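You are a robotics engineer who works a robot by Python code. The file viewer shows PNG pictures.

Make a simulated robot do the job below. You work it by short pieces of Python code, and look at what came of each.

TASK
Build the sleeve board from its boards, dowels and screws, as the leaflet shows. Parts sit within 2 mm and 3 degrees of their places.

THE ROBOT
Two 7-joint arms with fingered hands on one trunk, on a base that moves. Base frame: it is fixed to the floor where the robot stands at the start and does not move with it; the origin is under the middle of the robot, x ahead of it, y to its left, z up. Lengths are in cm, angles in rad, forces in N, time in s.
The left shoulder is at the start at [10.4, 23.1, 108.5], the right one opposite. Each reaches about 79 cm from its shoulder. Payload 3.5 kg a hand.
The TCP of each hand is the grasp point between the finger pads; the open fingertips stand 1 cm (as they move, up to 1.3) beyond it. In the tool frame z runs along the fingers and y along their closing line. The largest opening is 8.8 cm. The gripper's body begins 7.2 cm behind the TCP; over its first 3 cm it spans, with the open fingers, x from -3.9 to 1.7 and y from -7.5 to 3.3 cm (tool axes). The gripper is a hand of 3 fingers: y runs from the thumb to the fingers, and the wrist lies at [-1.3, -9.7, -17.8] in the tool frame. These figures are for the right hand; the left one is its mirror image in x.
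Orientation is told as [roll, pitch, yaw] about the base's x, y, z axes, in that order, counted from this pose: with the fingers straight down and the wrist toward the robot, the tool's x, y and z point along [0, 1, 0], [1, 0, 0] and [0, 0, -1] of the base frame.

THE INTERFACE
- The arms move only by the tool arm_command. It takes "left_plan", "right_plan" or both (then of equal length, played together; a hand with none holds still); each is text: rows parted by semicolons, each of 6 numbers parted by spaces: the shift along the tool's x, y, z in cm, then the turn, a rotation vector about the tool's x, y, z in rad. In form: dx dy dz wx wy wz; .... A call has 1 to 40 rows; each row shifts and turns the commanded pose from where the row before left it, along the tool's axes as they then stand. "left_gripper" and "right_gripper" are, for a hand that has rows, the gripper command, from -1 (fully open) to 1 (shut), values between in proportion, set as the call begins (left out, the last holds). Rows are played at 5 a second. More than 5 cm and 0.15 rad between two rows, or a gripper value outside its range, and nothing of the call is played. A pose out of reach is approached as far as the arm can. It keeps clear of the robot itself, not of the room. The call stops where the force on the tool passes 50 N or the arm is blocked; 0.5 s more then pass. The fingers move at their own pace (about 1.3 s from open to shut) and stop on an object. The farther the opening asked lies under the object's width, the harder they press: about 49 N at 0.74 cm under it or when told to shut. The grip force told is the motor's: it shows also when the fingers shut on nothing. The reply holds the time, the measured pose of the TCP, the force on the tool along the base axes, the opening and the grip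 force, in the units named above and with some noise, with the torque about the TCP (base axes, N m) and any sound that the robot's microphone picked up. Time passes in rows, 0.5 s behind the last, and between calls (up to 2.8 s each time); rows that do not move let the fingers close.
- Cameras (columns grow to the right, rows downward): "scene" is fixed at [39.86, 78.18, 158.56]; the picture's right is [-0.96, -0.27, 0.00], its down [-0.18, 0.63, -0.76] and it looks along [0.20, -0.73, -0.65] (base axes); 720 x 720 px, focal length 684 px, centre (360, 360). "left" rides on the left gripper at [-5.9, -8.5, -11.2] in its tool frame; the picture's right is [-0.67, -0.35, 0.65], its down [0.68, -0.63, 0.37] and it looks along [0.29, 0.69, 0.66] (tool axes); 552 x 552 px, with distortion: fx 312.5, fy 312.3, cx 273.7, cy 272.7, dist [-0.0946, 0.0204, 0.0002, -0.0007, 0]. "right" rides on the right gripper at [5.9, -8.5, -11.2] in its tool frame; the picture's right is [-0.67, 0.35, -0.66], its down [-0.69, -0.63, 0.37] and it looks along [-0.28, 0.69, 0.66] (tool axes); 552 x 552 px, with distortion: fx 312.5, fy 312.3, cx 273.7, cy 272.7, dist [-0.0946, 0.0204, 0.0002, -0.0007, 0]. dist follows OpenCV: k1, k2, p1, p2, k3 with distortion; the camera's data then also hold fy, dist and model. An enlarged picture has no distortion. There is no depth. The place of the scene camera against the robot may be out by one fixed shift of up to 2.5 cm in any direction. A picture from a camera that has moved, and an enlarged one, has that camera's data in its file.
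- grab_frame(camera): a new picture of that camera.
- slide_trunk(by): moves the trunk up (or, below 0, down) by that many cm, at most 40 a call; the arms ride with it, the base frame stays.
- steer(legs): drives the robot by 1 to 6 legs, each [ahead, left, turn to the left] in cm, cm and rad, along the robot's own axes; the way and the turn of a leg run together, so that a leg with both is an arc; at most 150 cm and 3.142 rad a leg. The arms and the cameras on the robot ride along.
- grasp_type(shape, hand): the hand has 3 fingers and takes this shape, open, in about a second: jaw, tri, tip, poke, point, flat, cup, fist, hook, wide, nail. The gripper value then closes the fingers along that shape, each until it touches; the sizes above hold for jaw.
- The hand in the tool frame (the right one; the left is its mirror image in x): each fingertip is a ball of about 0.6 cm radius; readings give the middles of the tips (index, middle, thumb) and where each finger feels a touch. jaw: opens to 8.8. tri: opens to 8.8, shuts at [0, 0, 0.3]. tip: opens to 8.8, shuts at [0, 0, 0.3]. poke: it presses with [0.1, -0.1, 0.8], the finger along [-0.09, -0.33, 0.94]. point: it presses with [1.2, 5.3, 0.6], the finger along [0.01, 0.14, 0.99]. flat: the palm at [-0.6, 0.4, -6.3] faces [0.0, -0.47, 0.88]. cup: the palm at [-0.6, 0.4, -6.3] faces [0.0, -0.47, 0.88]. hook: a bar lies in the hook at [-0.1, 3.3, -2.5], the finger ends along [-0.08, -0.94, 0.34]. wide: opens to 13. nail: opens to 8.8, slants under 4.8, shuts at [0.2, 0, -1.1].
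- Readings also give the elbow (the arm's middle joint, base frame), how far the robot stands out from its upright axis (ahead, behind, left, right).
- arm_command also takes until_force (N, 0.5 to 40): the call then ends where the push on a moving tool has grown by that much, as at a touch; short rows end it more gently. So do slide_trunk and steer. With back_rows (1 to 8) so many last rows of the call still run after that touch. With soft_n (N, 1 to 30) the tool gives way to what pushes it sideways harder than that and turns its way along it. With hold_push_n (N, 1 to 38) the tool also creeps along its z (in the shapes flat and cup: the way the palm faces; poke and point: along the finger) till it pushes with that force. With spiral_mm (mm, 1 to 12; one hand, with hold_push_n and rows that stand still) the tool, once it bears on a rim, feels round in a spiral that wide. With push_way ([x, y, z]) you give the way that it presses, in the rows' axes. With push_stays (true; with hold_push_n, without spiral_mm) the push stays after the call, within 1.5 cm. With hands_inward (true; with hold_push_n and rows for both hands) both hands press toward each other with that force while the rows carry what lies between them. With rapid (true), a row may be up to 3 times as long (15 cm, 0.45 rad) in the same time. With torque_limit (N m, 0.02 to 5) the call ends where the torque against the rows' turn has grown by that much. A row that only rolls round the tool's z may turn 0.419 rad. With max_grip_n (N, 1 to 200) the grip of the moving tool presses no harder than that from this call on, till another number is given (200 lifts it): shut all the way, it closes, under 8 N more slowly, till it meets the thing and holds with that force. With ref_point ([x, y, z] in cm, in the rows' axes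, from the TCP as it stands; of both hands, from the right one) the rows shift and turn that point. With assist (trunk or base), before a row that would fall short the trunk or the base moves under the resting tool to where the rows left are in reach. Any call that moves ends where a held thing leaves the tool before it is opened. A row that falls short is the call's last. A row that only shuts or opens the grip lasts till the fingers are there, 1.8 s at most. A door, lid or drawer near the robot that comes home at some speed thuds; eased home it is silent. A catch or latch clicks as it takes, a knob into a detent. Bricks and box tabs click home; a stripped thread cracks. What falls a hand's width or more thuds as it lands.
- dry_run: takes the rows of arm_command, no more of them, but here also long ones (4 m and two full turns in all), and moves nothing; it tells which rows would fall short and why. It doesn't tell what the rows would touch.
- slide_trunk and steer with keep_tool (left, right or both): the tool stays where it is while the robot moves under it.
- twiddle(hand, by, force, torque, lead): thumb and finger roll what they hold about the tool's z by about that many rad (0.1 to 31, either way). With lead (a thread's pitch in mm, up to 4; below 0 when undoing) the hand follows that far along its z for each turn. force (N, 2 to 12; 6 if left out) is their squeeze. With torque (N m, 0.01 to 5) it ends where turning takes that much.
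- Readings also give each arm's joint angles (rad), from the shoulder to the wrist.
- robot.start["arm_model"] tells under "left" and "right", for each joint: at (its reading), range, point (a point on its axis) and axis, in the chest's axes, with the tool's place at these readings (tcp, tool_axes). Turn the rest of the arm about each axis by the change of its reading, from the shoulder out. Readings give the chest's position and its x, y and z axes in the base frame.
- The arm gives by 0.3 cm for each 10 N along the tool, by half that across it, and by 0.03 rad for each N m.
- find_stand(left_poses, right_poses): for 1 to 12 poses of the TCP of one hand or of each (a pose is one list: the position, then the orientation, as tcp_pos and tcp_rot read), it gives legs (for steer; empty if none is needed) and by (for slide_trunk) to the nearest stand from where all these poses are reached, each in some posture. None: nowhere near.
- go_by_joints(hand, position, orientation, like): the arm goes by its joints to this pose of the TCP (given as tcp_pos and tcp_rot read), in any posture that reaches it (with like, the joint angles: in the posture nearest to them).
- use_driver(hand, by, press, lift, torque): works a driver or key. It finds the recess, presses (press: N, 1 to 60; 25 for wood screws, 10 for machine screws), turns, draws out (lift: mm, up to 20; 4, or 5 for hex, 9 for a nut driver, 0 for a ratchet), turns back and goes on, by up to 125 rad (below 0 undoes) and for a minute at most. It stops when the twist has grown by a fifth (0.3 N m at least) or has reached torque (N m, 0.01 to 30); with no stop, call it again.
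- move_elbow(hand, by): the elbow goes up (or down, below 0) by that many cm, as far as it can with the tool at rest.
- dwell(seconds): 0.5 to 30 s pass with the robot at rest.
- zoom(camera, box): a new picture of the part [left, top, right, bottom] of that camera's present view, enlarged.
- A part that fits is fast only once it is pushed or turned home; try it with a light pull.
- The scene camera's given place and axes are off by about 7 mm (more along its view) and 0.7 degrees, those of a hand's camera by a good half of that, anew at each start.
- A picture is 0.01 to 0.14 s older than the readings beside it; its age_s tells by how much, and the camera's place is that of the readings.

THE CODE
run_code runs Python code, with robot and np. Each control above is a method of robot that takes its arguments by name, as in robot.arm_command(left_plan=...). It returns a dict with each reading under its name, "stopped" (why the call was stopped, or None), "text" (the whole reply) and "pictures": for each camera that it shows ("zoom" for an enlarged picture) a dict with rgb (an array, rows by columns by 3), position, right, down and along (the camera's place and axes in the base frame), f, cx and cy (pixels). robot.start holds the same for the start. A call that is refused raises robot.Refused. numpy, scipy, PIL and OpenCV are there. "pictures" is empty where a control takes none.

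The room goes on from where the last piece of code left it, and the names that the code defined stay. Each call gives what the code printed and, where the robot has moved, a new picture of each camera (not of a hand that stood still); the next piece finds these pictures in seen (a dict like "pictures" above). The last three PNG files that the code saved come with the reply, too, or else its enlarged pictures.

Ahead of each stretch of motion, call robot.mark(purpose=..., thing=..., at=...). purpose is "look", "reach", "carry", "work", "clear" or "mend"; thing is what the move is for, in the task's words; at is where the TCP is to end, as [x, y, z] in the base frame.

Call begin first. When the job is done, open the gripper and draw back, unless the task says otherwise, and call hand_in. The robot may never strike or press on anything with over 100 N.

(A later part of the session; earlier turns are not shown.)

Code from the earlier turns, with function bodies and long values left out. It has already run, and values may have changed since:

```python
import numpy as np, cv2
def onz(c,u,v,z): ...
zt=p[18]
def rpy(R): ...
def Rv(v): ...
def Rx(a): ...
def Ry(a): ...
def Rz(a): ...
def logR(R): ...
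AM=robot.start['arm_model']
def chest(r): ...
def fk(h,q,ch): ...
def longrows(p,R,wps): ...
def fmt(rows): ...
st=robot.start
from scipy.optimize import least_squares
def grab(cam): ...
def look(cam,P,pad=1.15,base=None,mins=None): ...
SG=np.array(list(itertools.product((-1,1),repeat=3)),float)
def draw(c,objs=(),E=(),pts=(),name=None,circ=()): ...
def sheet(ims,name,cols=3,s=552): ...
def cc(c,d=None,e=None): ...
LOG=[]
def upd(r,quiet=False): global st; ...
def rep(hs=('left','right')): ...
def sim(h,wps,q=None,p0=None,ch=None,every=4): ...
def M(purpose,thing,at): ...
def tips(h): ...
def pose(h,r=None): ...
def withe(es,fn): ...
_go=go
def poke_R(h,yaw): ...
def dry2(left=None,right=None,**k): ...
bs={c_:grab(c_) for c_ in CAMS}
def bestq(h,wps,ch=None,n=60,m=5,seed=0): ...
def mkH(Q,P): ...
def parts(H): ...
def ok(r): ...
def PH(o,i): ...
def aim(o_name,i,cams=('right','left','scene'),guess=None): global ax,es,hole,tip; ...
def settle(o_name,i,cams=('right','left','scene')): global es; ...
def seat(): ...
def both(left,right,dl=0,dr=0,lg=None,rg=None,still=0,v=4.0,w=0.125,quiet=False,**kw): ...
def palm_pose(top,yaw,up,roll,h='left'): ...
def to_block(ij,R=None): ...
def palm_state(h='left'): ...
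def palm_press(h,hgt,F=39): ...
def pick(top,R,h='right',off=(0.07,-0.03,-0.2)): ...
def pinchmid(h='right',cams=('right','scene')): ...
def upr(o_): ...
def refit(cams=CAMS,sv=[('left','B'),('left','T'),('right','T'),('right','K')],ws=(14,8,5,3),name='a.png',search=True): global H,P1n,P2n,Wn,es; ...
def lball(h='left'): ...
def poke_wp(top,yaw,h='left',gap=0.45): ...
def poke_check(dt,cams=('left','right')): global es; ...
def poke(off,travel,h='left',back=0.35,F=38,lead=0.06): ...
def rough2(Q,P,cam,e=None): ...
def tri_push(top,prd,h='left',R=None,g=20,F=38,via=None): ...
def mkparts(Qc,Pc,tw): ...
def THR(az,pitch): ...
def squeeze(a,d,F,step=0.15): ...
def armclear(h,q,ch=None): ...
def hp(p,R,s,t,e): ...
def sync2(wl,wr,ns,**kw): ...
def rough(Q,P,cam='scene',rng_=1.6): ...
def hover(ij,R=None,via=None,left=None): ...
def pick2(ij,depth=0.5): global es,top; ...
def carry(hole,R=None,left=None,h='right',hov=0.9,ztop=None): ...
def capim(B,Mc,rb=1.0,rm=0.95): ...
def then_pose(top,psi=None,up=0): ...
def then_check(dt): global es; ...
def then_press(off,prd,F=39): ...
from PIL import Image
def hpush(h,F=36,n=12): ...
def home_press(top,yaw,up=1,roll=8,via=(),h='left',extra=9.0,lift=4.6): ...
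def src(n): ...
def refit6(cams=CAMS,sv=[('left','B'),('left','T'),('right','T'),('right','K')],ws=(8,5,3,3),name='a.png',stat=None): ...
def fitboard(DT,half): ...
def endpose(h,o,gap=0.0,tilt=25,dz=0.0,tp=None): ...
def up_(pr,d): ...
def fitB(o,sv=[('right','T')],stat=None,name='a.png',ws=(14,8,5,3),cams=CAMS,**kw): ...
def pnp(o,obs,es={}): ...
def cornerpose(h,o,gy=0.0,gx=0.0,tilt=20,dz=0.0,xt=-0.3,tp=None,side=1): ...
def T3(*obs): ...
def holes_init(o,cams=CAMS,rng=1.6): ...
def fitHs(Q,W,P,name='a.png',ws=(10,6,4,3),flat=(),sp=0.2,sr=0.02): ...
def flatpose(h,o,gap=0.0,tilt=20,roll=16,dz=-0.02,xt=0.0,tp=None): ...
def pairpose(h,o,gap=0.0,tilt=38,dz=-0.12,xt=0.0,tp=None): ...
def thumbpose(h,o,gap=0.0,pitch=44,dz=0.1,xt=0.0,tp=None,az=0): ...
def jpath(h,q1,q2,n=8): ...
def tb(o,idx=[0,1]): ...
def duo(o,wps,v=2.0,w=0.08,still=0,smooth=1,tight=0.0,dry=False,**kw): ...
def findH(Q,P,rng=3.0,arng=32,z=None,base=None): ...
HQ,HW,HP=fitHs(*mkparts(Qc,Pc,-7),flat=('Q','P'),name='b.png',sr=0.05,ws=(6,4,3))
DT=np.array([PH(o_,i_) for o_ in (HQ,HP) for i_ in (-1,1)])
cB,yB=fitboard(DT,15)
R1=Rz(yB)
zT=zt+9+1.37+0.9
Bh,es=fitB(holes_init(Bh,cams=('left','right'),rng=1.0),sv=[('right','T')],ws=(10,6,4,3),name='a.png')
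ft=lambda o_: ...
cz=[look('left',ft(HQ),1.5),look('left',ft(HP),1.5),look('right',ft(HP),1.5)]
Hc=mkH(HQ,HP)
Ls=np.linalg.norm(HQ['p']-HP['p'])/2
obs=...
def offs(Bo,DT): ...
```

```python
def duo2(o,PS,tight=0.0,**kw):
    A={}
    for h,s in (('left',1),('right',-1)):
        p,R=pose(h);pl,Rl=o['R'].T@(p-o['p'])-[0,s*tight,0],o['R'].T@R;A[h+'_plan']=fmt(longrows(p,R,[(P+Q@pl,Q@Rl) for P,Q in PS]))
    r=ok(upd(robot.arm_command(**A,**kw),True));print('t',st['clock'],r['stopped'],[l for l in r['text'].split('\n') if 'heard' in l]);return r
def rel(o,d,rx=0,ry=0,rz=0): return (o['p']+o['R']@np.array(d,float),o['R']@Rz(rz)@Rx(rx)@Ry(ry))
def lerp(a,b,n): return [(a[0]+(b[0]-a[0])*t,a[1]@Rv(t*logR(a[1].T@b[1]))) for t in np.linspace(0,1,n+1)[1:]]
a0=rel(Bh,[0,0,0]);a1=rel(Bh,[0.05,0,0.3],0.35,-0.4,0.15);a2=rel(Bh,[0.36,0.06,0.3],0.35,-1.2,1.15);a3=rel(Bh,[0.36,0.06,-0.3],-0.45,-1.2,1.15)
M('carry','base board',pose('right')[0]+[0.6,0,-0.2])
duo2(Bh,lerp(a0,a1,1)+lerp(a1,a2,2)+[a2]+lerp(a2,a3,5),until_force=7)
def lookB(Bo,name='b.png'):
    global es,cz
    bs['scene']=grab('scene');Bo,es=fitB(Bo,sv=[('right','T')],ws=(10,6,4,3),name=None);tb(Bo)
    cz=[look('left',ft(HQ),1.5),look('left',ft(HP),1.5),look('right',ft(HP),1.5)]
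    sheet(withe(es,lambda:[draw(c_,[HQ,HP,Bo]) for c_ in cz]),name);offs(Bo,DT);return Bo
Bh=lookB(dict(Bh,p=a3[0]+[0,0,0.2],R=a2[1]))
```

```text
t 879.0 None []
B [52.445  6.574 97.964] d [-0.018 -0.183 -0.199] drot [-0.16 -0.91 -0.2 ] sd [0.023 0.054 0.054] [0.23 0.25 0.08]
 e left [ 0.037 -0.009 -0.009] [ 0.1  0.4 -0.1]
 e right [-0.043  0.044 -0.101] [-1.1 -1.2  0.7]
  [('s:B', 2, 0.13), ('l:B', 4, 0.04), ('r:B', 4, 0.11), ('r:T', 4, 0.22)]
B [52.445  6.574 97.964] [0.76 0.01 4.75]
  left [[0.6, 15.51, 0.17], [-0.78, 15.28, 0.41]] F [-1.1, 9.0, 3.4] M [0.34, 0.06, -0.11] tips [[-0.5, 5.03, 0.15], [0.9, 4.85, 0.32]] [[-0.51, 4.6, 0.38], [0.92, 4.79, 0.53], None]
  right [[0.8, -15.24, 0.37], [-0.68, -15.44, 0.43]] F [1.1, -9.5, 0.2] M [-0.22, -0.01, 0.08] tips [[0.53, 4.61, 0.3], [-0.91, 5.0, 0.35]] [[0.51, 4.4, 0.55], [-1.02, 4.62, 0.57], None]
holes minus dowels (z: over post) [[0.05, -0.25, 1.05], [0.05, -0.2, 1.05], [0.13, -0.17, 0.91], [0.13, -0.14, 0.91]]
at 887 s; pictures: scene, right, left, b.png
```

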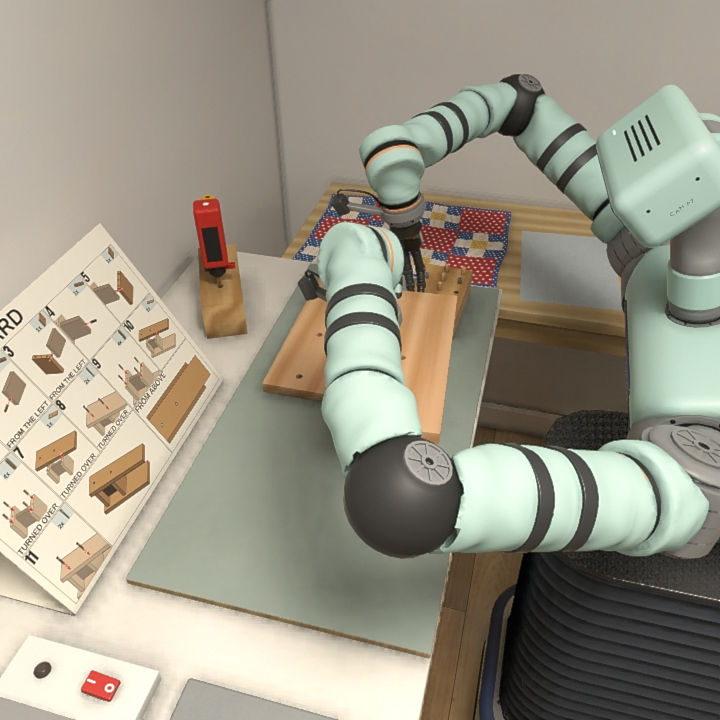

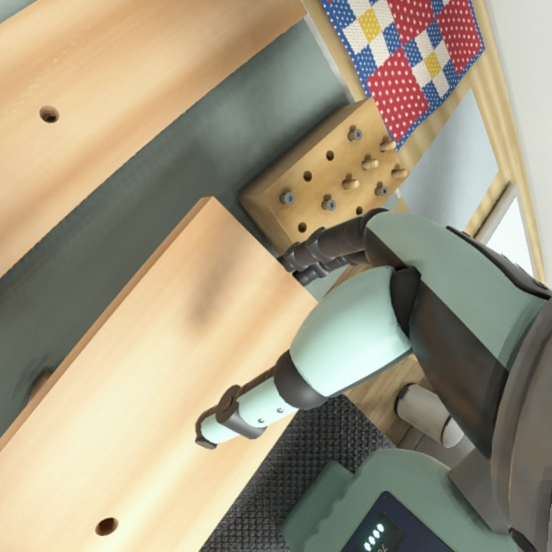

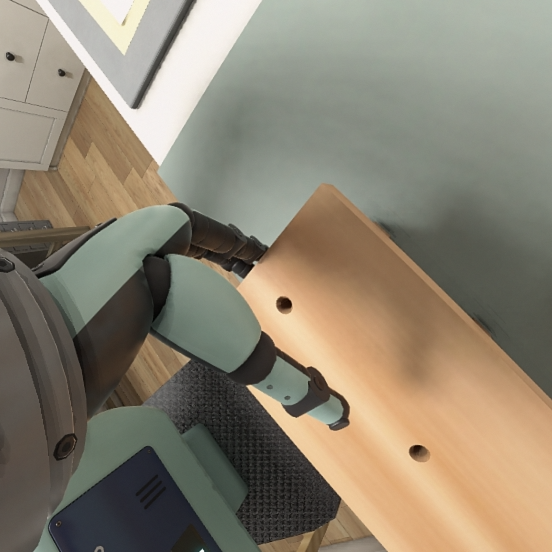

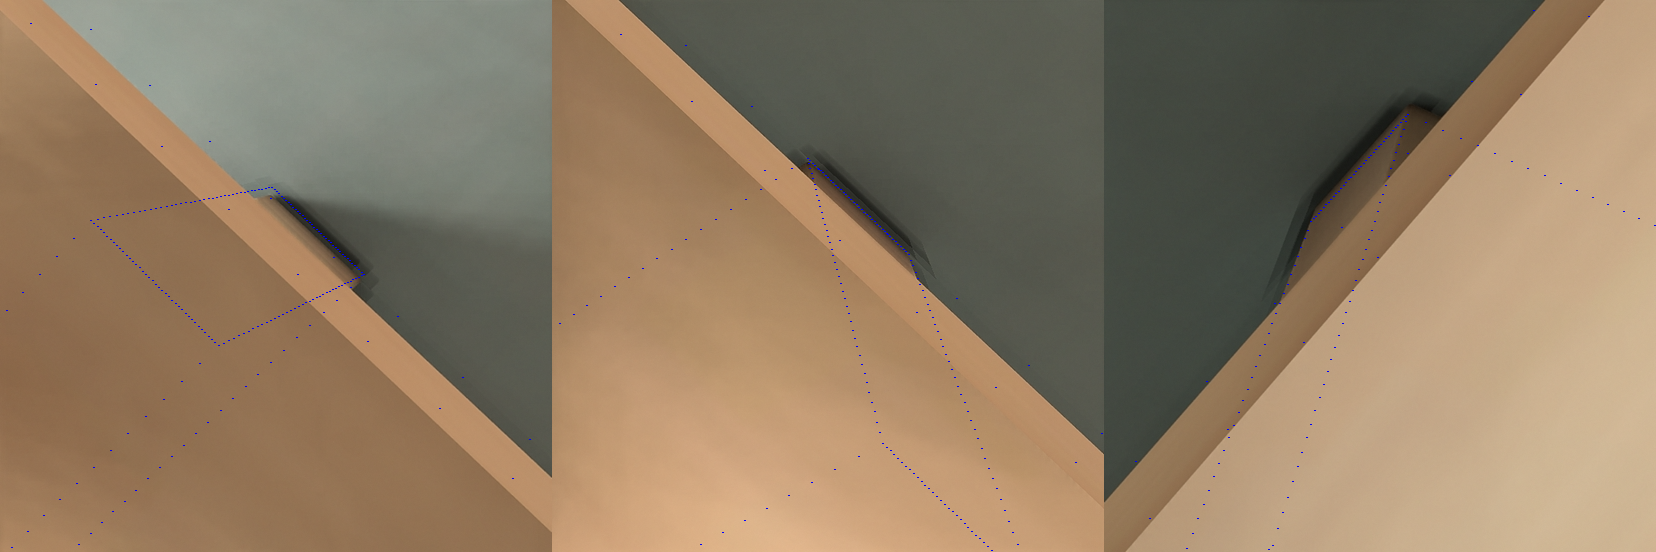

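```python
a0=rel(Bh,[0,0,0]);a1=rel(Bh,[0,0,-0.4],-0.6)
M('work','base board',pose('right')[0]-[0,0,0.2]);duo2(Bh,lerp(a0,a1,3),tight=0.1,until_force=7);tb(Bh)
Bp=dict(Bh,p=np.r_[Bh['p'][:2],97.85],R=Rz(4.75));W_={}
for h,s,yl in (('left',1,12.1),('right',-1,1.3)):
    p,R=pose(h);out=Bp['R']@np.array([0,s,0.]);tgt=Bp['p']+Bp['R']@np.array([0,yl+s*1.3,0.9+4.6])
    W_[h]=[(p+out*0.9+[0,0,0.25],R,0.45),(p+out*1.2+[0,0,2.8],R,1.5),(tgt,Bp['R']@THR(90*s,-31))]
M('clear','base board',W_['right'][-1][0]);both(W_['left'],W_['right'],lg=-1,rg=-1)
```

```text
t 888.8 None []
  left [[0.56, 15.62, -0.52], [-0.81, 15.4, -0.2]] F [-0.6, 10.5, 3.7] M [0.39, 0.13, -0.16] tips [[-0.5, 5.08, 0.22], [0.9, 4.85, 0.32]] [[-0.5, 4.64, 0.29], [0.93, 4.66, 0.52], None]
  right [[0.65, -15.06, 0.36], [-0.87, -15.34, 0.47]] F [1.4, -11.2, 0.6] M [-0.35, 0.0, 0.07] tips [[0.53, 4.61, 0.3], [-0.95, 5.06, 0.28]] [[0.48, 4.57, 0.45], [-1.02, 4.61, 0.49], None]
rows 9
t 892.2 stopped: None
  left [51.5, 19.67, 103.11] [ 0.1 32.1 94.9] F [-0.1, 0.6, 0.3] M [0.05, 0.04, 0.02] w 8.66 gf 0.0 elb [41.66, 48.05, 120.06] q [ 2.09  1.19 -1.26  2.08 -1.83  2.15 -0.86]
  right [52.67, 6.99, 103.3] [  0.3  31.6 -85.2] F [-0.5, 0.9, 0.2] M [0.02, 0.03, 0.04] w 8.05 gf 0.1 elb [45.37, -22.59, 122.77] q [ 2.24  0.82 -1.39  1.82 -1.76  2.02 -0.85]
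  | left joints allow a turn about the tool's z of: [1.396, -3.491]
  | right joints allow a turn about the tool's z of: [4.363, -2.443]
  | stops so far: 4, the hardest at 51 N
at 893 s; pictures: scene, right, left
```

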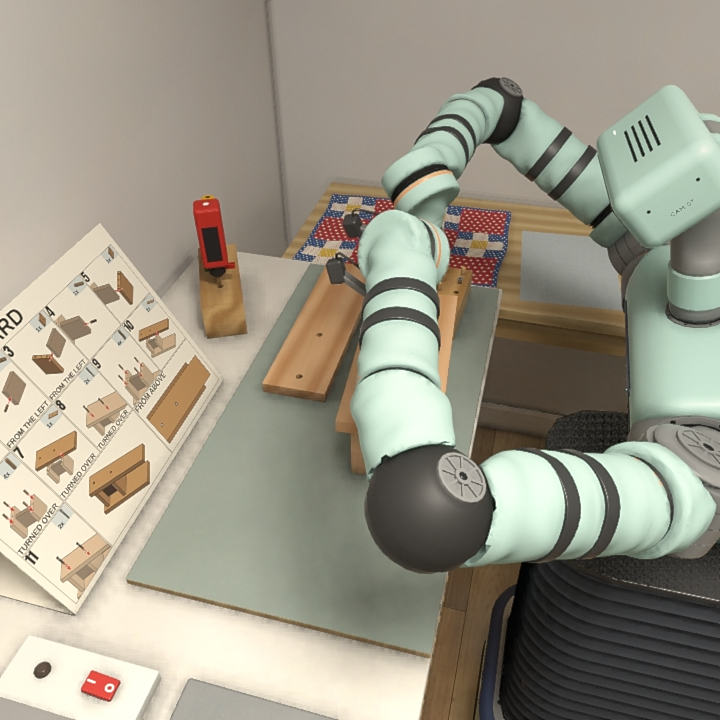

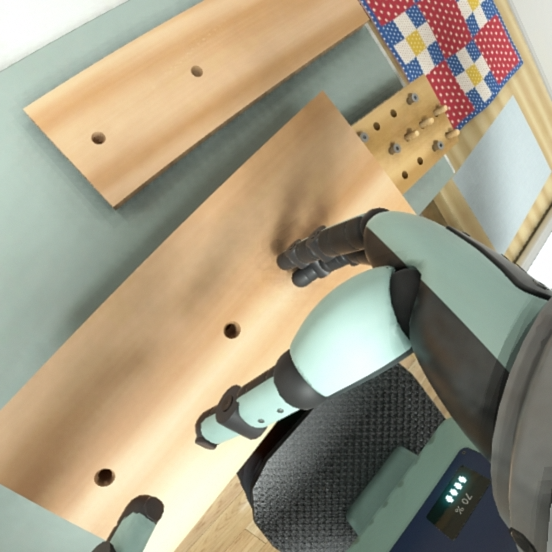

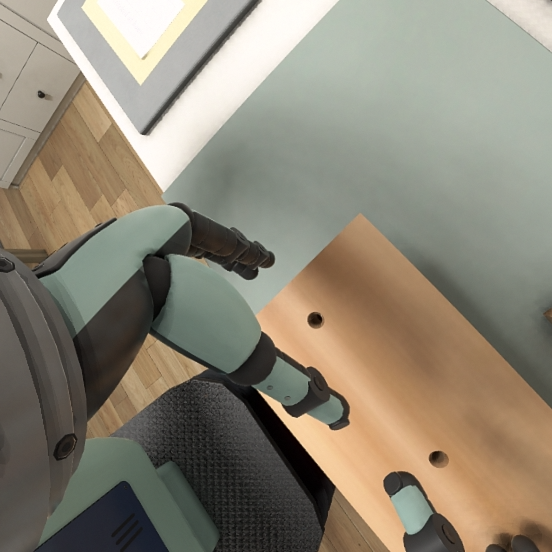

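```python
bs['scene']=grab('scene')
Bh,es=fitB(holes_init(Bp,cams=('left','right'),rng=1.0),sv=[('right','T'),('left','T')][:1],ws=(8,5,3,3),name='a.png');offs(Bh,DT)
def onboard(Bo,gap=0.0):
    """posts where they belong under board Bo"""
    half=Bo['boxes'][0][1][1];Qc=Bo['p']+Bo['R']@np.array([0,half-2.9,0]);Pc=Bo['p']+Bo['R']@np.array([0,half-13.7,0]);return mkparts(Qc,Pc,-8)
q_,w_,p_=onboard(Bh)
c1=look('scene',q_['p']+np.array([[5,1,-4.5],[7,3,7],[3,3,0]]),1.3,base=bs['scene'])
hp=lambda yl:Bh['p']+Bh['R']@np.array([0,yl,0.5])
cz=[c1]+[look(c_,hp(yl)+SG*0.8,1.0) for c_,yl in (('left',12.1),('right',1.3))]
sheet(withe(es,lambda:[draw(c1,[q_,Bh])])+[Image.fromarray(c_['rgb']) for c_ in cz[1:]],'b.png')
```

```text
holes off [[-0.55, 0.25, 0.0], [-0.5, 0.15, 0.0]]
B [52.391  6.691 97.984] d [ 0.454 -0.041  0.134] drot [ 0.6  -0.09 -0.13] sd [0.019 0.046 0.04 ] [0.18 0.3  0.08]
 e left [ 0.057 -0.063 -0.067] [ 0.1  0.8 -0.4]
 e right [0.037 0.003 0.045] [ 1.5  0.6 -0.3]
  [('s:B', 3, 0.2), ('l:B', 3, 0.1), ('r:B', 4, 0.23), ('r:T', 5, 0.33)]
B [52.391  6.691 97.984] [ 0.6  -0.12  4.89]
holes minus dowels (z: over post) [[-0.03, -0.15, 1.03], [-0.04, -0.08, 1.04], [0.08, -0.07, 0.91], [0.07, -0.01, 0.93]]
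Traceback (most recent call last):
  File "code312", line 10, in <module>
    sheet(withe(es,lambda:[draw(c1,[q_,Bh])])+[Image.fromarray(c_['rgb']) for c_ in cz[1:]],'b.png')
    ~~~~~^^^^^^^^^^^^^^^^^^^^^^^^^^^^^^^^^^^^^^^^^^^^^^^^^^^^^^^^^^^^^^^^^^^^^^^^^^^^^^^^^^^^^^^^^^^
AttributeError: 'Image' object has no attribute 'shape'. Did you mean: 'save'?
at 902 s; pictures: a.png
```

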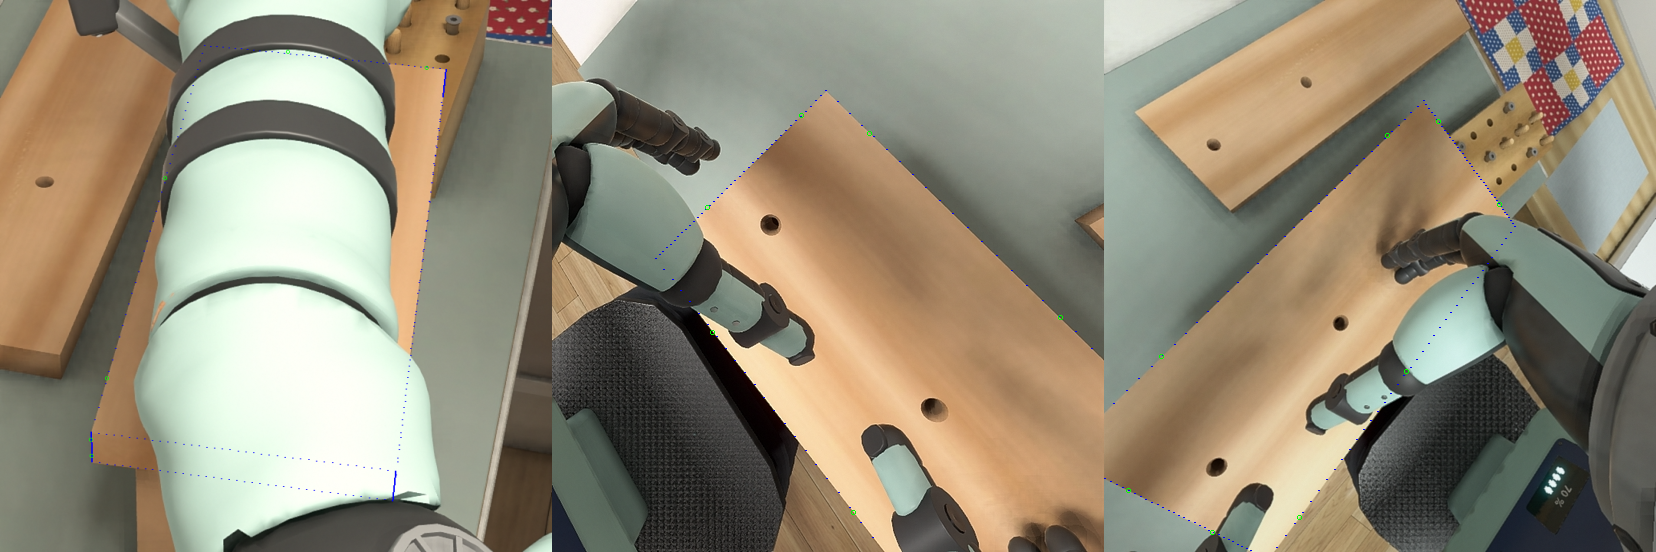

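```python
sheet(withe(es,lambda:[draw(c1,[q_,Bh])])+[c_['rgb'] for c_ in cz[1:]],'b.png')
```

```text
at 902 s; pictures: b.png
```

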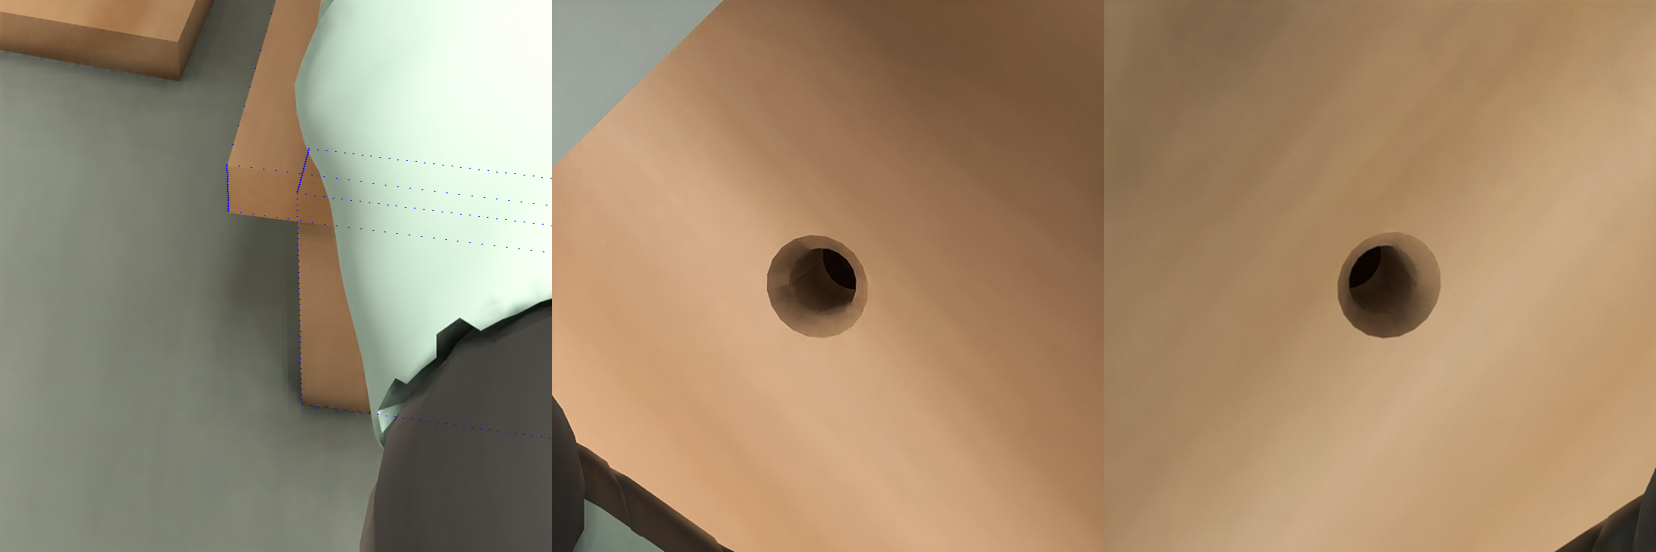

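```python
for h in ('left','right'): upd(robot.grasp_type(shape='poke',hand=h),True)
def pokepose(h,Bo,x,yl,gap=0.3,tilt=33):
    s=1 if h=='left' else -1;Rb=Rz(np.degrees(logR(Bo['R']))[2]);R=Rb@THR(90*s,-tilt);return Bo['p']+Bo['R']@np.array([x,yl,0.9+0.55+gap])-R@np.array([-0.15*s,0.05,0.25]),R
def hpush2(F=38,n=12):
    r=ok(upd(robot.arm_command(left_plan=fmt([np.zeros(6)]*n),right_plan=fmt([np.zeros(6)]*n),hold_push_n=F),True));pst()
def pst():
    print('t',st['clock'],st['stopped'],[l for l in st['text'].split('\n') if 'heard' in l])
    for h in ('left','right'): print(' ',h,'ball',tips(h)[0].round(2),'over post %.2f'%(tips(h)[0][2]-zt-9-1.8-0.45),'F',st[h+'_contact_force'],'tip',st[h+'_fingertips'][0],(LOG[-1].get(h+'_touch') or [None])[0])
gl=pokepose('left',Bh,-1.2,12.1);gr=pokepose('right',Bh,1.2,1.3)
M('work','base board',gr[0]-[0,0,1.2]);both([up_(gl,[0,0,1]),gl+(0.8,)],[up_(gr,[0,0,1]),gr+(0.8,)],quiet=True);pst()
hpush2(38,14)
```

```text
t 908.7 None []
  left ball [50.02 18.74 99.88] over post 1.46 F [0.1, 1.0, -0.9] tip [-0.18, 0.09, 0.26] None
  right ball [53.66  8.12 99.57] over post 1.14 F [0.3, 0.9, -0.1] tip [0.21, 0.15, 0.26] None
Traceback (most recent call last):
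  File "code314", line 11, in <module>
    hpush2(38,14)
    ~~~~~~^^^^^^^
  File "code314", line 5, in hpush2
    r=ok(upd(robot.arm_command(left_plan=fmt([np.zeros(6)]*n),right_plan=fmt([np.zeros(6)]*n),hold_push_n=F),True));pst()
  File "code182", line 2, in ok
    if r['stopped'] and 'blocked' in r['stopped']: raise RuntimeError(r['stopped'])
                                                   ^^^^^^^^^^^^^^^^^^^^^^^^^^^^^^^^
RuntimeError: stopped in row 14 (right hand): the arm was blocked (hand on the other arm); the commanded pose is now the measured one
at 912 s; hardest press of base, trunk or arm so far: 56 N; pictures: scene, right, left
```

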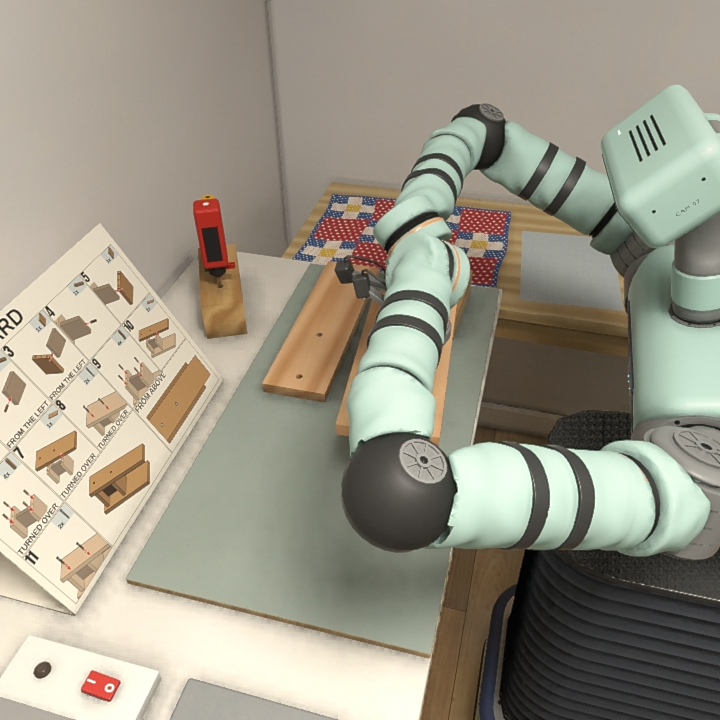

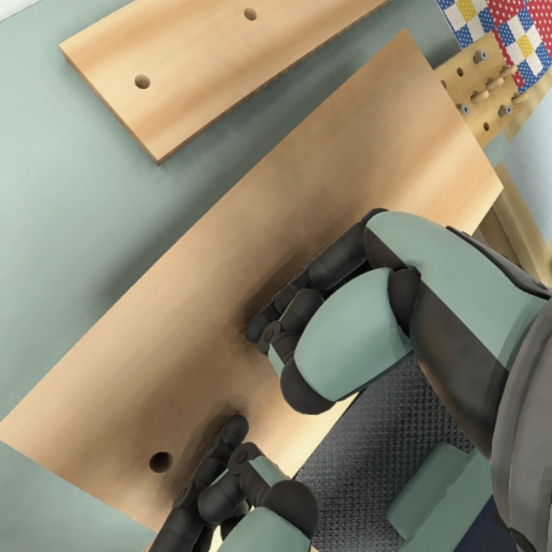

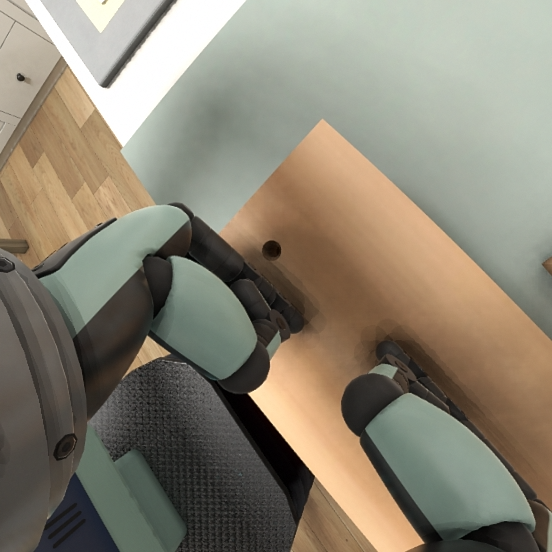

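```python
print(st['text']);pst()
```

```text
clock: 911.8
left_tcp_pos: [49.84, 15.42, 98.78]
left_tcp_rot: [-0.017, 0.581, 1.653]
left_contact_force: [0.2, -5.7, 15.4]
left_mean force: [0.25, 5.71, 15.57]
left_ft_torque: [-0.13, -0.08, -0.05]
left_grip_width: 0.0
left_gripper_force: 0.0
left_shape: poke
left_fingertips: [[-0.31, -0.36, 0.13], [0.72, -0.35, -3.98], [-0.46, -0.35, -3.34]]
left_touch: [[-0.57, -0.25, 0.69], -, -]
left_joint angles: [1.99, 1.056, -1.23, 2.145, -1.873, 2.03, -0.611]
left_elbow: [44.62, 45.39, 117.53]
right_tcp_pos: [52.73, 10.87, 98.75]
right_tcp_rot: [0.013, 0.586, -1.479]
right_contact_force: [-1.6, 5.9, 16.5]
right_mean force: [1.27, -6.46, 17.81]
right_ft_torque: [0.14, -0.06, 0.03]
right_grip_width: 0.01
right_gripper_force: 0.0
right_shape: poke
right_fingertips: [[0.36, -0.39, 0.14], [-0.84, -0.28, -3.93], [0.5, -0.27, -3.49]]
right_touch: [[0.49, -0.28, 0.66], -, -]
right_joint angles: [2.15, 0.698, -1.388, 1.784, -1.805, 1.901, -0.735]
right_elbow: [47.42, -19.5, 119.94]
left joints allow a turn about the tool's z of: [0.175, 0.0]
right joints allow a turn about the tool's z of: [3.316, 0.0]
the left wrist leant on something, up to 53 N
trunk travel left (down, up): [-14.8, 30.7]
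robot x, y, heading: [9.45, 7.45, -0.007]
stands out: [50.7, 26.2, 43.8, 32.2]
chest position: [13.82, 7.61, 106.49]
chest axes: [[0.9692, -0.0015, -0.2462], [0.0016, 1.0, 0.0], [0.2462, -0.0004, 0.9692]]
hardest press of base, trunk or arm so far: 56 N
stops so far: 5, the hardest at 51 N
stopped in row 14 (right hand): the arm was blocked (hand on the other arm); the commanded pose is now the measured one
t 911.8 stopped in row 14 (right hand): the arm was blocked (hand on the other arm); the commanded pose is now the measured one []
  left ball [50.18 15.08 98.87] over post 0.45 F [0.2, -5.7, 15.4] tip [-0.31, -0.36, 0.13] [-0.57, -0.25, 0.69]
  right ball [53.05 11.3  98.85] over post 0.43 F [-1.6, 5.9, 16.5] tip [0.36, -0.39, 0.14] [0.49, -0.28, 0.66]
at 912 s; hardest press of base, trunk or arm so far: 56 N; pictures: none, as the robot has not moved
```

```python
pl,Rl=pose('left');pr,Rr=pose('right')
def vpoke(h,Bo,x,yl,gap=0.3,yaw=None,lean=4):
    s=1 if h=='left' else -1;yb=np.degrees(logR(Bo['R']))[2];yaw=-100*s if yaw is None else yaw
    R=Rz(yb+yaw)@Ry(-lean)@poke_R(h,0);return Bo['p']+Bo['R']@np.array([x,yl,0.9+0.55+gap])-R@np.array([-0.15*s,0.05,0.25]),R
W_={}
for h,s,yl in (('left',1,12.1),('right',-1,1.3)):
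    p,R=pose(h);w=[(p+[0,s*2.5,2.2],R,1.5),(p+[0,s*7,4],R)]
    for yw,d in ((150,6),(205,5),(250,2)): w.append(vpoke(h,Bh,0,yl+s*d,2.5,yaw=s*yw))
    W_[h]=w;print(h);sim(h,w,every=4)
    g=vpoke(h,Bh,0,yl,0,yaw=s*250);print('wrist',(g[1]@np.array([1.3*s,-9.7,-17.8])).round(1),'cam',(g[1]@np.array([-5.9*s,-8.5,-11.2])).round(1),'knuckle',(g[1]@np.array([0,3.5,-6])).round(1))
print(dry2(W_['left'],W_['right']))
```

```text
left
0 [ 49.6  16.7 100.1] q [ 2.    1.1  -1.23  2.14 -1.86  2.05 -0.66] elb [ 43.  47. 118.] wr [ 48.  18. 120.] err 0.000
4 [ 50.   22.7 102.7] q [ 2.12  1.21 -1.34  2.07 -1.87  2.28 -0.82] elb [ 41.  49. 121.] wr [ 50.  21. 123.] err 0.000
8 [ 50.4  23.4 102.6] q [ 2.26  1.01 -1.61  1.83 -1.93  2.61 -0.81] elb [ 43.  43. 123.] wr [ 55.  17. 121.] err 0.000
12 [ 50.7  24.1 102.4] q [ 2.43  0.78 -2.05  1.57 -1.83  2.83 -0.91] elb [ 44.  36. 126.] wr [ 61.  15. 117.] err 0.000
16 [ 51.   24.2 102.3] q [ 2.53  0.6  -2.5   1.4  -1.41  2.81 -0.87] elb [ 43.  31. 127.] wr [ 66.  19. 115.] err 0.000
20 [ 51.1  23.8 102.3] q [ 2.5   0.76 -2.54  1.42 -0.86  2.46 -0.23] elb [ 43.  36. 127.] wr [ 67.  26. 115.] err 0.000
24 [ 51.2  22.6 102.3] q [ 2.54  0.98 -2.54  1.59 -0.38  1.94  0.4 ] elb [ 40.  42. 127.] wr [ 64.  32. 115.] err 0.000
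28 [ 51.4  20.8 102.3] q [ 2.63  1.23 -2.54  1.86 -0.08  1.31  0.94] elb [ 36.  48. 127.] wr [ 58.  35. 115.] err 0.000
wrist [ 6.8 14.6 12.3] cam [-1.6 13.2  7.4] knuckle [ 0.4 -1.   6.9]
right
0 [ 52.5   9.8 100. ] q [ 2.16  0.74 -1.39  1.8  -1.79  1.92 -0.76] elb [ 47. -21. 120.] wr [ 51.   8. 120.] err 0.000
4 [ 52.7   3.6 102.7] q [ 2.26  0.85 -1.47  1.79 -1.77  2.11 -0.86] elb [ 45. -23. 123.] wr [ 52.   5. 123.] err 0.000
8 [ 52.8   3.1 102.4] q [ 2.39  0.62 -1.73  1.52 -1.76  2.46 -0.89] elb [ 45. -16. 125.] wr [ 56.  10. 121.] err 0.000
12 [ 52.8   2.5 102.2] q [ 2.57  0.29 -2.29  1.2  -1.63  2.83 -1.24] elb [ 42.  -6. 126.] wr [ 62.  13. 117.] err 0.000
16 [ 52.8   2.4 102.1] q [ 2.55  0.27 -2.48  1.19 -1.3   2.83 -0.96] elb [ 42.  -5. 126.] wr [ 65.   9. 117.] err 0.145
20 [ 52.9   2.9 102.1] q [ 2.32  0.5  -2.17  1.08 -1.09  2.7  -0.24] elb [ 47. -13. 122.] wr [ 69.   3. 114.] err 0.000
24 [ 52.8   4.1 102.1] q [ 2.45  0.64 -2.38  1.33 -0.31  2.02  0.39] elb [ 44. -17. 125.] wr [ 67.  -3. 114.] err 0.000
28 [ 52.7   5.9 102.1] q [ 2.62  0.75 -2.54  1.67  0.23  1.43  0.71] elb [ 41. -20. 130.] wr [ 62.  -7. 114.] err 0.000
wrist [  9.2 -13.3  12.3] cam [  0.7 -13.3   7.4] knuckle [0.2 1.  6.9]
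left hand would fall short: row 10 (row 10: the arm would meet the other arm; short by 0.1 cm and 0.07 rad; another posture of the arm reaches the last pose; with assist the robot looks for a place from which the rows are in reach)
right hand would fall short: row 10, 16, 17, 18, 19, 21 (row 10: the arm would meet the other arm; short by 0.1 cm and 0.07 rad; another posture of the arm reaches the last pose; with assist the robot looks for a place from which the rows are in reach)
left fingertips at the last pose, as now bent (base frame): [[51.4, 21.4, 101.5], [53.1, 22.4, 105.2], [51.8, 22.6, 104.8]]
right fingertips at the last pose, as now bent (base frame): [[52.8, 5.5, 101.4], [54.7, 4.8, 105.0], [53.5, 4.4, 104.8]]
at 912 s; hardest press of base, trunk or arm so far: 56 N; pictures: scene
```

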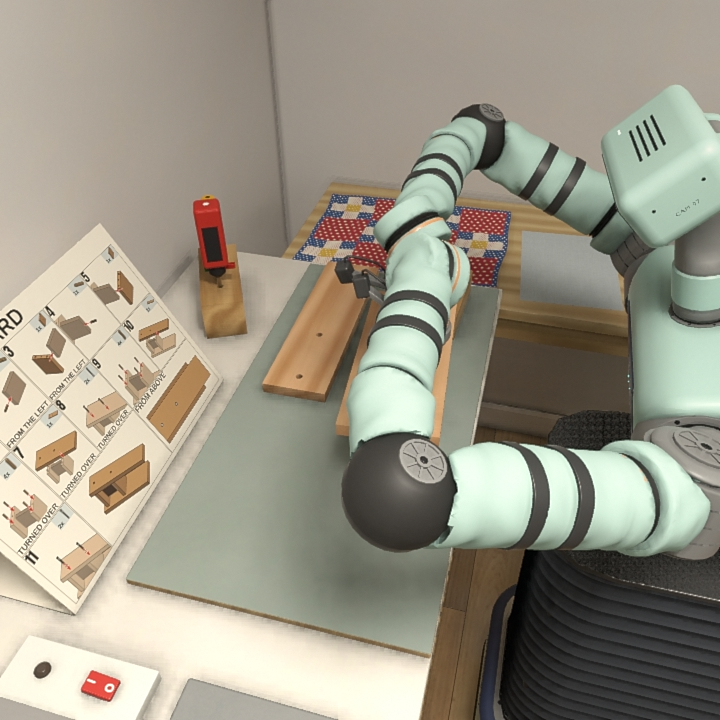

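```python
M('mend','base board',pr+[0,-9,7])
r=upd(_go(left=[(pl+[0,3.0,2.0],Rl,1.5),(pl+[0,11,7],Rl)],right=[(pr+[0,-3.0,2.0],Rr,1.5),(pr+[0,-10,7],Rr)],quiet=True),True);rep();LOG.pop()
ch=chest(st)
for h,s,yl in (('left',1,12.1),('right',-1,1.3)):
    g=vpoke(h,Bh,0,yl+s*1.5,4,yaw=-60*s);g2=vpoke(h,Bh,0,yl,-0.5,yaw=-60*s);print(h,st[h+'_joint angles']);bq=bestq(h,[g,g2,vpoke(h,Bh,-3.6,yl,0,yaw=-60*s),vpoke(h,Bh,3.6,yl,0,yaw=-60*s)],m=9)
```

```text
t 914.5 stopped: None
  left [50.01, 26.64, 105.06] [-0.5 32.9 95.1] F [0.5, -0.3, 0.8] M [0.0, 0.02, 0.0] w 0.0 gf 0.1 elb [35.85, 53.53, 119.76] q [ 2.1   1.45 -1.25  2.15 -1.83  2.22 -1.05]
  right [52.96, 1.03, 105.16] [  0.3  33.2 -85. ] F [0.0, 0.5, 0.0] M [-0.03, -0.01, -0.04] w 0.01 gf 0.1 elb [43.1, -28.2, 123.19] q [ 2.24  1.04 -1.39  1.91 -1.74  2.04 -0.98]
  | left joints allow a turn about the tool's z of: [1.222, -4.014]
  | right joints allow a turn about the tool's z of: [3.84, -2.269]
  | hardest press of base, trunk or arm so far: 56 N
  | stops so far: 5, the hardest at 51 N
left [2.105, 1.45, -1.253, 2.15, -1.826, 2.217, -1.051]
  marg 0.04 [-0.19  2.14  0.67  2.31  2.46 -0.34 -0.15] -> [-0.63  2.25  0.95  2.19  2.42 -0.21 -0.29] elbmin 121 sing 0.04
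  marg 0.04 [0.14 2.34 0.26 2.33 0.14 0.26 1.95] -> [-0.35  2.35  0.62  2.21  0.16  0.16  1.86] elbmin 124 sing 0.02
  marg 0.03 [0.22 2.54 0.1  2.34 0.81 0.39 1.27] -> [-0.19  2.48  0.41  2.22  0.92  0.26  1.11] elbmin 125 sing 0.04
  marg 0.03 [ 0.22  2.54  0.1   2.34 -2.14 -0.39 -1.68] -> [-0.19  2.48  0.4   2.22 -2.07 -0.27 -1.91] elbmin 125 sing 0.04
  marg 0.03 [-0.52  2.09  1.03  2.29 -1.08  0.42  2.97] -> [-0.63  2.25  0.94  2.19 -0.81  0.21  2.74] elbmin 121 sing 0.04
  marg 0.03 [-0.17  2.15  0.66  2.31 -0.84  0.34  2.81] -> [-0.63  2.25  0.94  2.19 -0.81  0.21  2.74] elbmin 121 sing 0.04
  marg 0.03 [ 0.15  2.35  0.25  2.33 -2.83 -0.26 -1.1 ] -> [-0.34  2.36  0.6   2.21 -2.81 -0.16 -1.29] elbmin 124 sing 0.02
right [2.244, 1.037, -1.393, 1.906, -1.738, 2.044, -0.981]
  marg 0.14 [ 1.11  0.06  0.06  2.24  2.04 -2.59  1.13] -> [ 1.04 -0.18  0.15  2.12  1.84 -2.67  0.86] elbmin 84 sing 2.63
  marg 0.14 [ 1.11  0.24 -0.03  2.24  1.93 -2.29  1.  ] -> [ 1.02  0.06 -0.01  2.12  1.74 -2.29  0.76] elbmin 85 sing 2.29
  marg 0.14 [ 1.13  0.5  -0.18  2.24  1.84 -1.89  0.89] -> [ 1.05  0.38 -0.2   2.12  1.69 -1.86  0.7 ] elbmin 88 sing 1.86
  marg 0.13 [ 1.26  0.88 -0.44  2.25  1.77 -1.36  0.78] -> [ 1.2   0.78 -0.51  2.13  1.65 -1.32  0.64] elbmin 96 sing 1.32
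  marg 0.12 [ 1.36  1.04 -0.6   2.26  1.75 -1.14  0.74] -> [ 1.31  0.93 -0.68  2.14  1.64 -1.09  0.63] elbmin 101 sing 1.09
  marg 0.12 [ 2.6   1.25 -2.14  2.27  2.35 -0.07 -0.14] -> [ 2.43  1.12 -2.1   2.15  2.22  0.02 -0.12] elbmin 125 sing 0.02
  marg 0.11 [ 2.66  1.22 -2.22  2.27  0.17  0.05  2.  ] -> [ 2.42  1.13 -2.08  2.15  0.14 -0.01  1.97] elbmin 125 sing 0.01
  marg 0.11 [ 1.68  1.26 -1.02  2.27  1.73 -0.75  0.66] -> [ 1.63  1.14 -1.11  2.15  1.61 -0.68  0.6 ] elbmin 110 sing 0.68
  marg 0.10 [ 2.68  1.21 -2.24  2.27  0.56  0.05  1.61] -> [ 2.41  1.13 -2.07  2.15  0.56 -0.01  1.54] elbmin 124 sing 0.01
at 914 s; hardest press of base, trunk or arm so far: 56 N; pictures: scene, right, left
```

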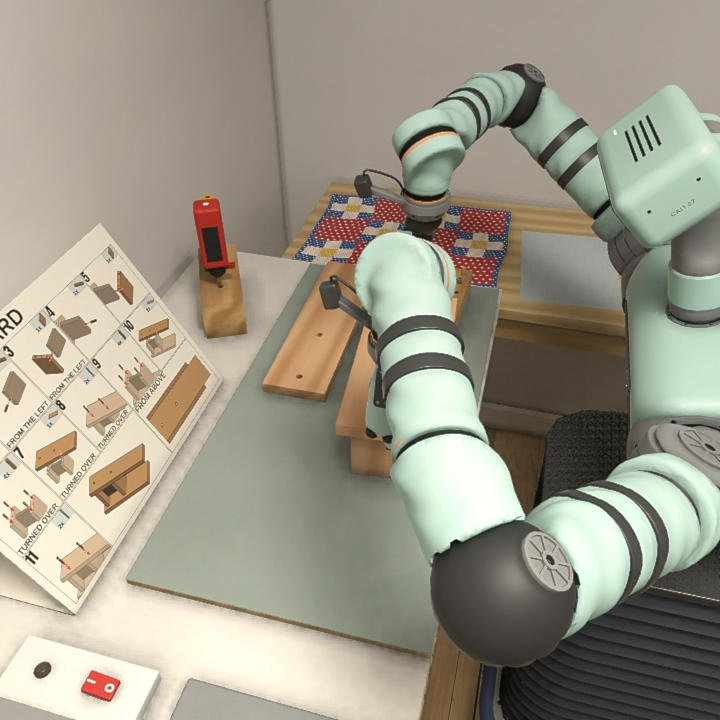

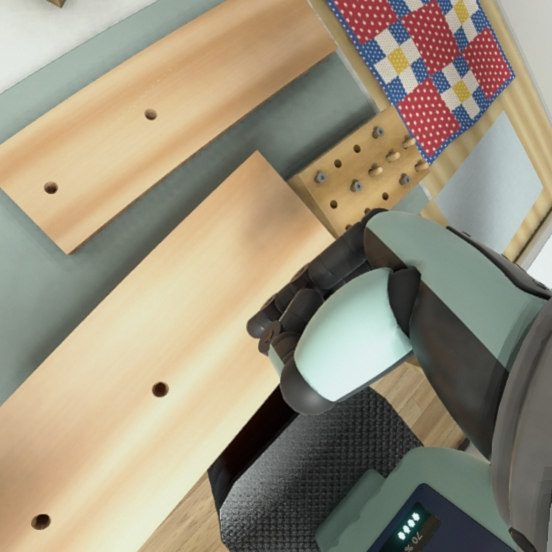

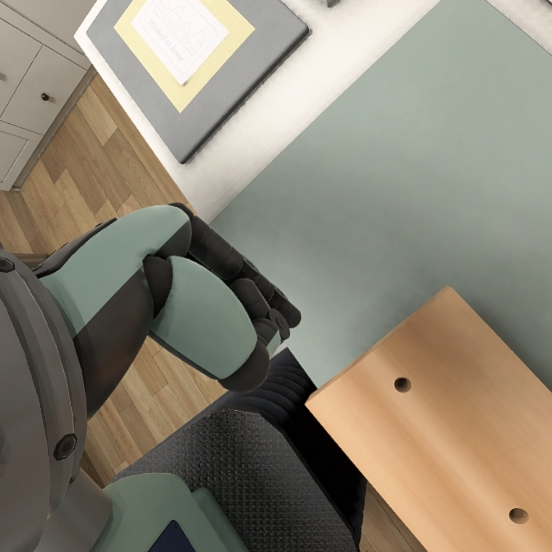

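```python
YW={'left':-100,'right':88}
def postlist(h,p,R,zs,seed):
    out=[]
    for z in zs:
        rg=np.array(AM[h]['range'])
        def f(q):
            P,Q,pts,_=fk(h,q,ch);return np.r_[(p-P),30*logR(R@Q.T),0.3*(pts[3][2]-z)]
        s=least_squares(f,np.clip(seed,rg[:,0]+.02,rg[:,1]-.02),bounds=(rg[:,0]+.01,rg[:,1]-.01));out.append(s.x);print('   ',s.x.round(2),'elb',fk(h,s.x,ch)[2][3].round(),'err %.2f'%np.linalg.norm(s.fun[:6]))
    return out
QP={}
for h,s,yl in (('left',1,12.1),('right',-1,1.3)):
    g=vpoke(h,Bh,0,yl+s*2,5,yaw=YW[h]);print(h)
    a_=postlist(h,*g,(108,113,118),np.array([1.6,1.3,-1.0,2.0,-0.8,1.2,1.5 if s>0 else -2.5]))
    b_=postlist(h,*g,(113,118),np.array([2.0,1.2,-1.5,2.0,-0.5,1.2,1.0]))
    QP[h]=b_[0];jpath(h,np.array(st[h+'_joint angles']),b_[0])
```

```text
left
    [ 1.3   1.38 -0.63  1.97 -1.02  1.34  2.  ] elb [ 37.  56. 108.] err 0.00
    [ 1.58  1.5  -1.02  1.98 -0.79  1.21  1.86] elb [ 35.  57. 113.] err 0.00
    [ 2.03  1.55 -1.59  1.99 -0.56  1.13  1.67] elb [ 34.  56. 118.] err 0.00
    [ 1.58  1.5  -1.02  1.98 -0.79  1.21  1.86] elb [ 35.  57. 113.] err 0.00
    [ 2.03  1.55 -1.59  1.99 -0.56  1.13  1.67] elb [ 34.  56. 118.] err 0.00
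   [[49, 31, 102], [50, 21, 108], [55, 26, 119]] elb [ 36.  53. 120.] wr [ 48.  28. 126.]
   [[49, 29, 101], [53, 21, 107], [57, 29, 118]] elb [ 36.  54. 119.] wr [ 49.  29. 125.]
   [[48, 27, 100], [55, 22, 107], [57, 31, 117]] elb [ 36.  54. 118.] wr [ 50.  30. 124.]
   [[47, 25, 100], [56, 23, 106], [56, 34, 115]] elb [ 36.  55. 117.] wr [ 51.  31. 123.]
   [[47, 23, 100], [57, 24, 105], [55, 35, 113]] elb [ 36.  55. 116.] wr [ 52.  32. 122.]
   [[47, 21, 101], [56, 25, 103], [53, 36, 111]] elb [ 36.  55. 116.] wr [ 53.  33. 121.]
   [[48, 18, 102], [55, 26, 102], [50, 36, 111]] elb [ 36.  56. 115.] wr [ 54.  34. 120.]
   [[49, 17, 104], [54, 26, 102], [48, 35, 111]] elb [ 36.  56. 114.] wr [ 55.  35. 118.]
   [[51, 15, 106], [52, 26, 102], [47, 34, 112]] elb [ 35.  57. 113.] wr [ 55.  36. 117.]
right
    [ 1.81  1.21 -1.2   2.32 -1.66  0.53 -2.99] elb [ 42. -35. 114.] err 10.15
    [ 1.91  1.23 -1.32  2.32 -1.62  0.45 -2.99] elb [ 42. -35. 116.] err 10.07
    [ 2.01  1.24 -1.44  2.32 -1.57  0.37 -2.99] elb [ 41. -35. 118.] err 10.05
    [ 1.74  1.19 -1.12  1.96 -0.95  0.93  2.26] elb [ 43. -35. 113.] err 0.00
    [ 2.01  1.24 -1.47  1.96 -0.63  0.81  2.05] elb [ 41. -35. 118.] err 0.00
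   [[53, -3, 102], [52, 6, 108], [58, 2, 120]] elb [ 43. -28. 123.] wr [ 51.  -1. 126.]
   [[53, -2, 101], [55, 6, 108], [60, -1, 118]] elb [ 43. -29. 122.] wr [ 52.  -2. 125.]
   [[52, 0, 100], [57, 6, 107], [60, -4, 117]] elb [ 44. -30. 121.] wr [ 53.  -3. 124.]
   [[51, 2, 99], [59, 5, 106], [59, -6, 115]] elb [ 44. -31. 119.] wr [ 54.  -4. 123.]
   [[50, 4, 100], [60, 3, 105], [58, -8, 113]] elb [ 44. -32. 118.] wr [ 54.  -5. 121.]
   [[50, 6, 101], [59, 1, 103], [55, -9, 111]] elb [ 44. -33. 117.] wr [ 55.  -6. 120.]
   [[50, 8, 102], [58, 0, 102], [52, -9, 110]] elb [ 43. -33. 115.] wr [ 55.  -8. 119.]
   [[51, 10, 104], [55, 0, 101], [50, -8, 110]] elb [ 43. -34. 114.] wr [ 56.  -9. 118.]
   [[52, 11, 106], [53, 1, 102], [48, -7, 112]] elb [ 43. -35. 113.] wr [ 56. -10. 117.]
at 914 s; hardest press of base, trunk or arm so far: 56 N; pictures: none, as the robot has not moved
```

```python
for h,s,yl in (('right',-1,1.3),('left',1,12.1)):
    g=vpoke(h,Bh,0,yl+s*1.5,3.5,yaw=YW[h]);M('reach','base board',g[0])
    upd(robot.go_by_joints(hand=h,position=list(g[0]),orientation=list(rpy(g[1])),like=list(QP[h])),True)
rep();pst()
bs['scene']=grab('scene')
Bh,es=fitB(holes_init(dict(Bh,p=Bh['p']-[0,0,0.35]),cams=('left','right'),rng=1.0),sv=[('left','T'),('right','T')],ws=(10,6,4,3),name='a.png');offs(Bh,DT)
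```

```text
t 921.0 stopped: None
  left [51.36, 20.34, 103.25] [ -5.5 -23.1 -94.1] F [-1.0, -0.2, 0.1] M [0.01, -0.01, -0.01] w 0.0 gf 0.1 elb [35.41, 56.69, 112.56] q [ 1.55  1.49 -1.01  2.01 -0.8   1.17  1.87]
  right [52.59, 6.31, 103.11] [  5.6 -23.4  92. ] F [-0.7, -0.6, -0.5] M [0.02, 0.0, 0.02] w 0.01 gf 0.1 elb [42.92, -34.92, 112.13] q [ 1.72  1.18 -1.12  1.98 -0.97  0.89  2.27]
  | hardest press of base, trunk or arm so far: 56 N
  | stops so far: 5, the hardest at 51 N
t 921.0 None []
  left ball [ 51.12  20.28 103.04] over post 4.62 F [-1.0, -0.2, 0.1] tip [-0.21, -0.01, 0.24] None
  right ball [ 52.41   6.32 102.77] over post 4.35 F [-0.7, -0.6, -0.5] tip [0.15, -0.12, 0.33] None
holes off [[-0.5, -0.9, 0.0], [-0.15, 0.1, 0.0]]
B [52.398  6.728 97.447] d [ 0.081  0.441 -0.183] drot [-0.37  0.21 -1.93] sd [0.02  0.04  0.037] [0.05 0.13 0.08]
 e left [-0.053 -0.12  -0.02 ] [-0.7 -0.1 -0.5]
 e right [0.061 0.024 0.017] [-1.2  0.5 -1. ]
  [('s:B', 4, 0.05), ('l:B', 7, 0.1), ('r:B', 3, 0.33), ('l:T', 4, 0.04), ('r:T', 1, 0.2)]
B [52.398  6.728 97.447] [0.24 0.09 4.82]
holes minus dowels (z: over post) [[-0.01, -0.11, 0.43], [-0.02, -0.06, 0.42], [0.08, -0.03, 0.38], [0.08, 0.01, 0.37]]
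at 921 s; hardest press of base, trunk or arm so far: 56 N; pictures: scene, right, left, a.png
```

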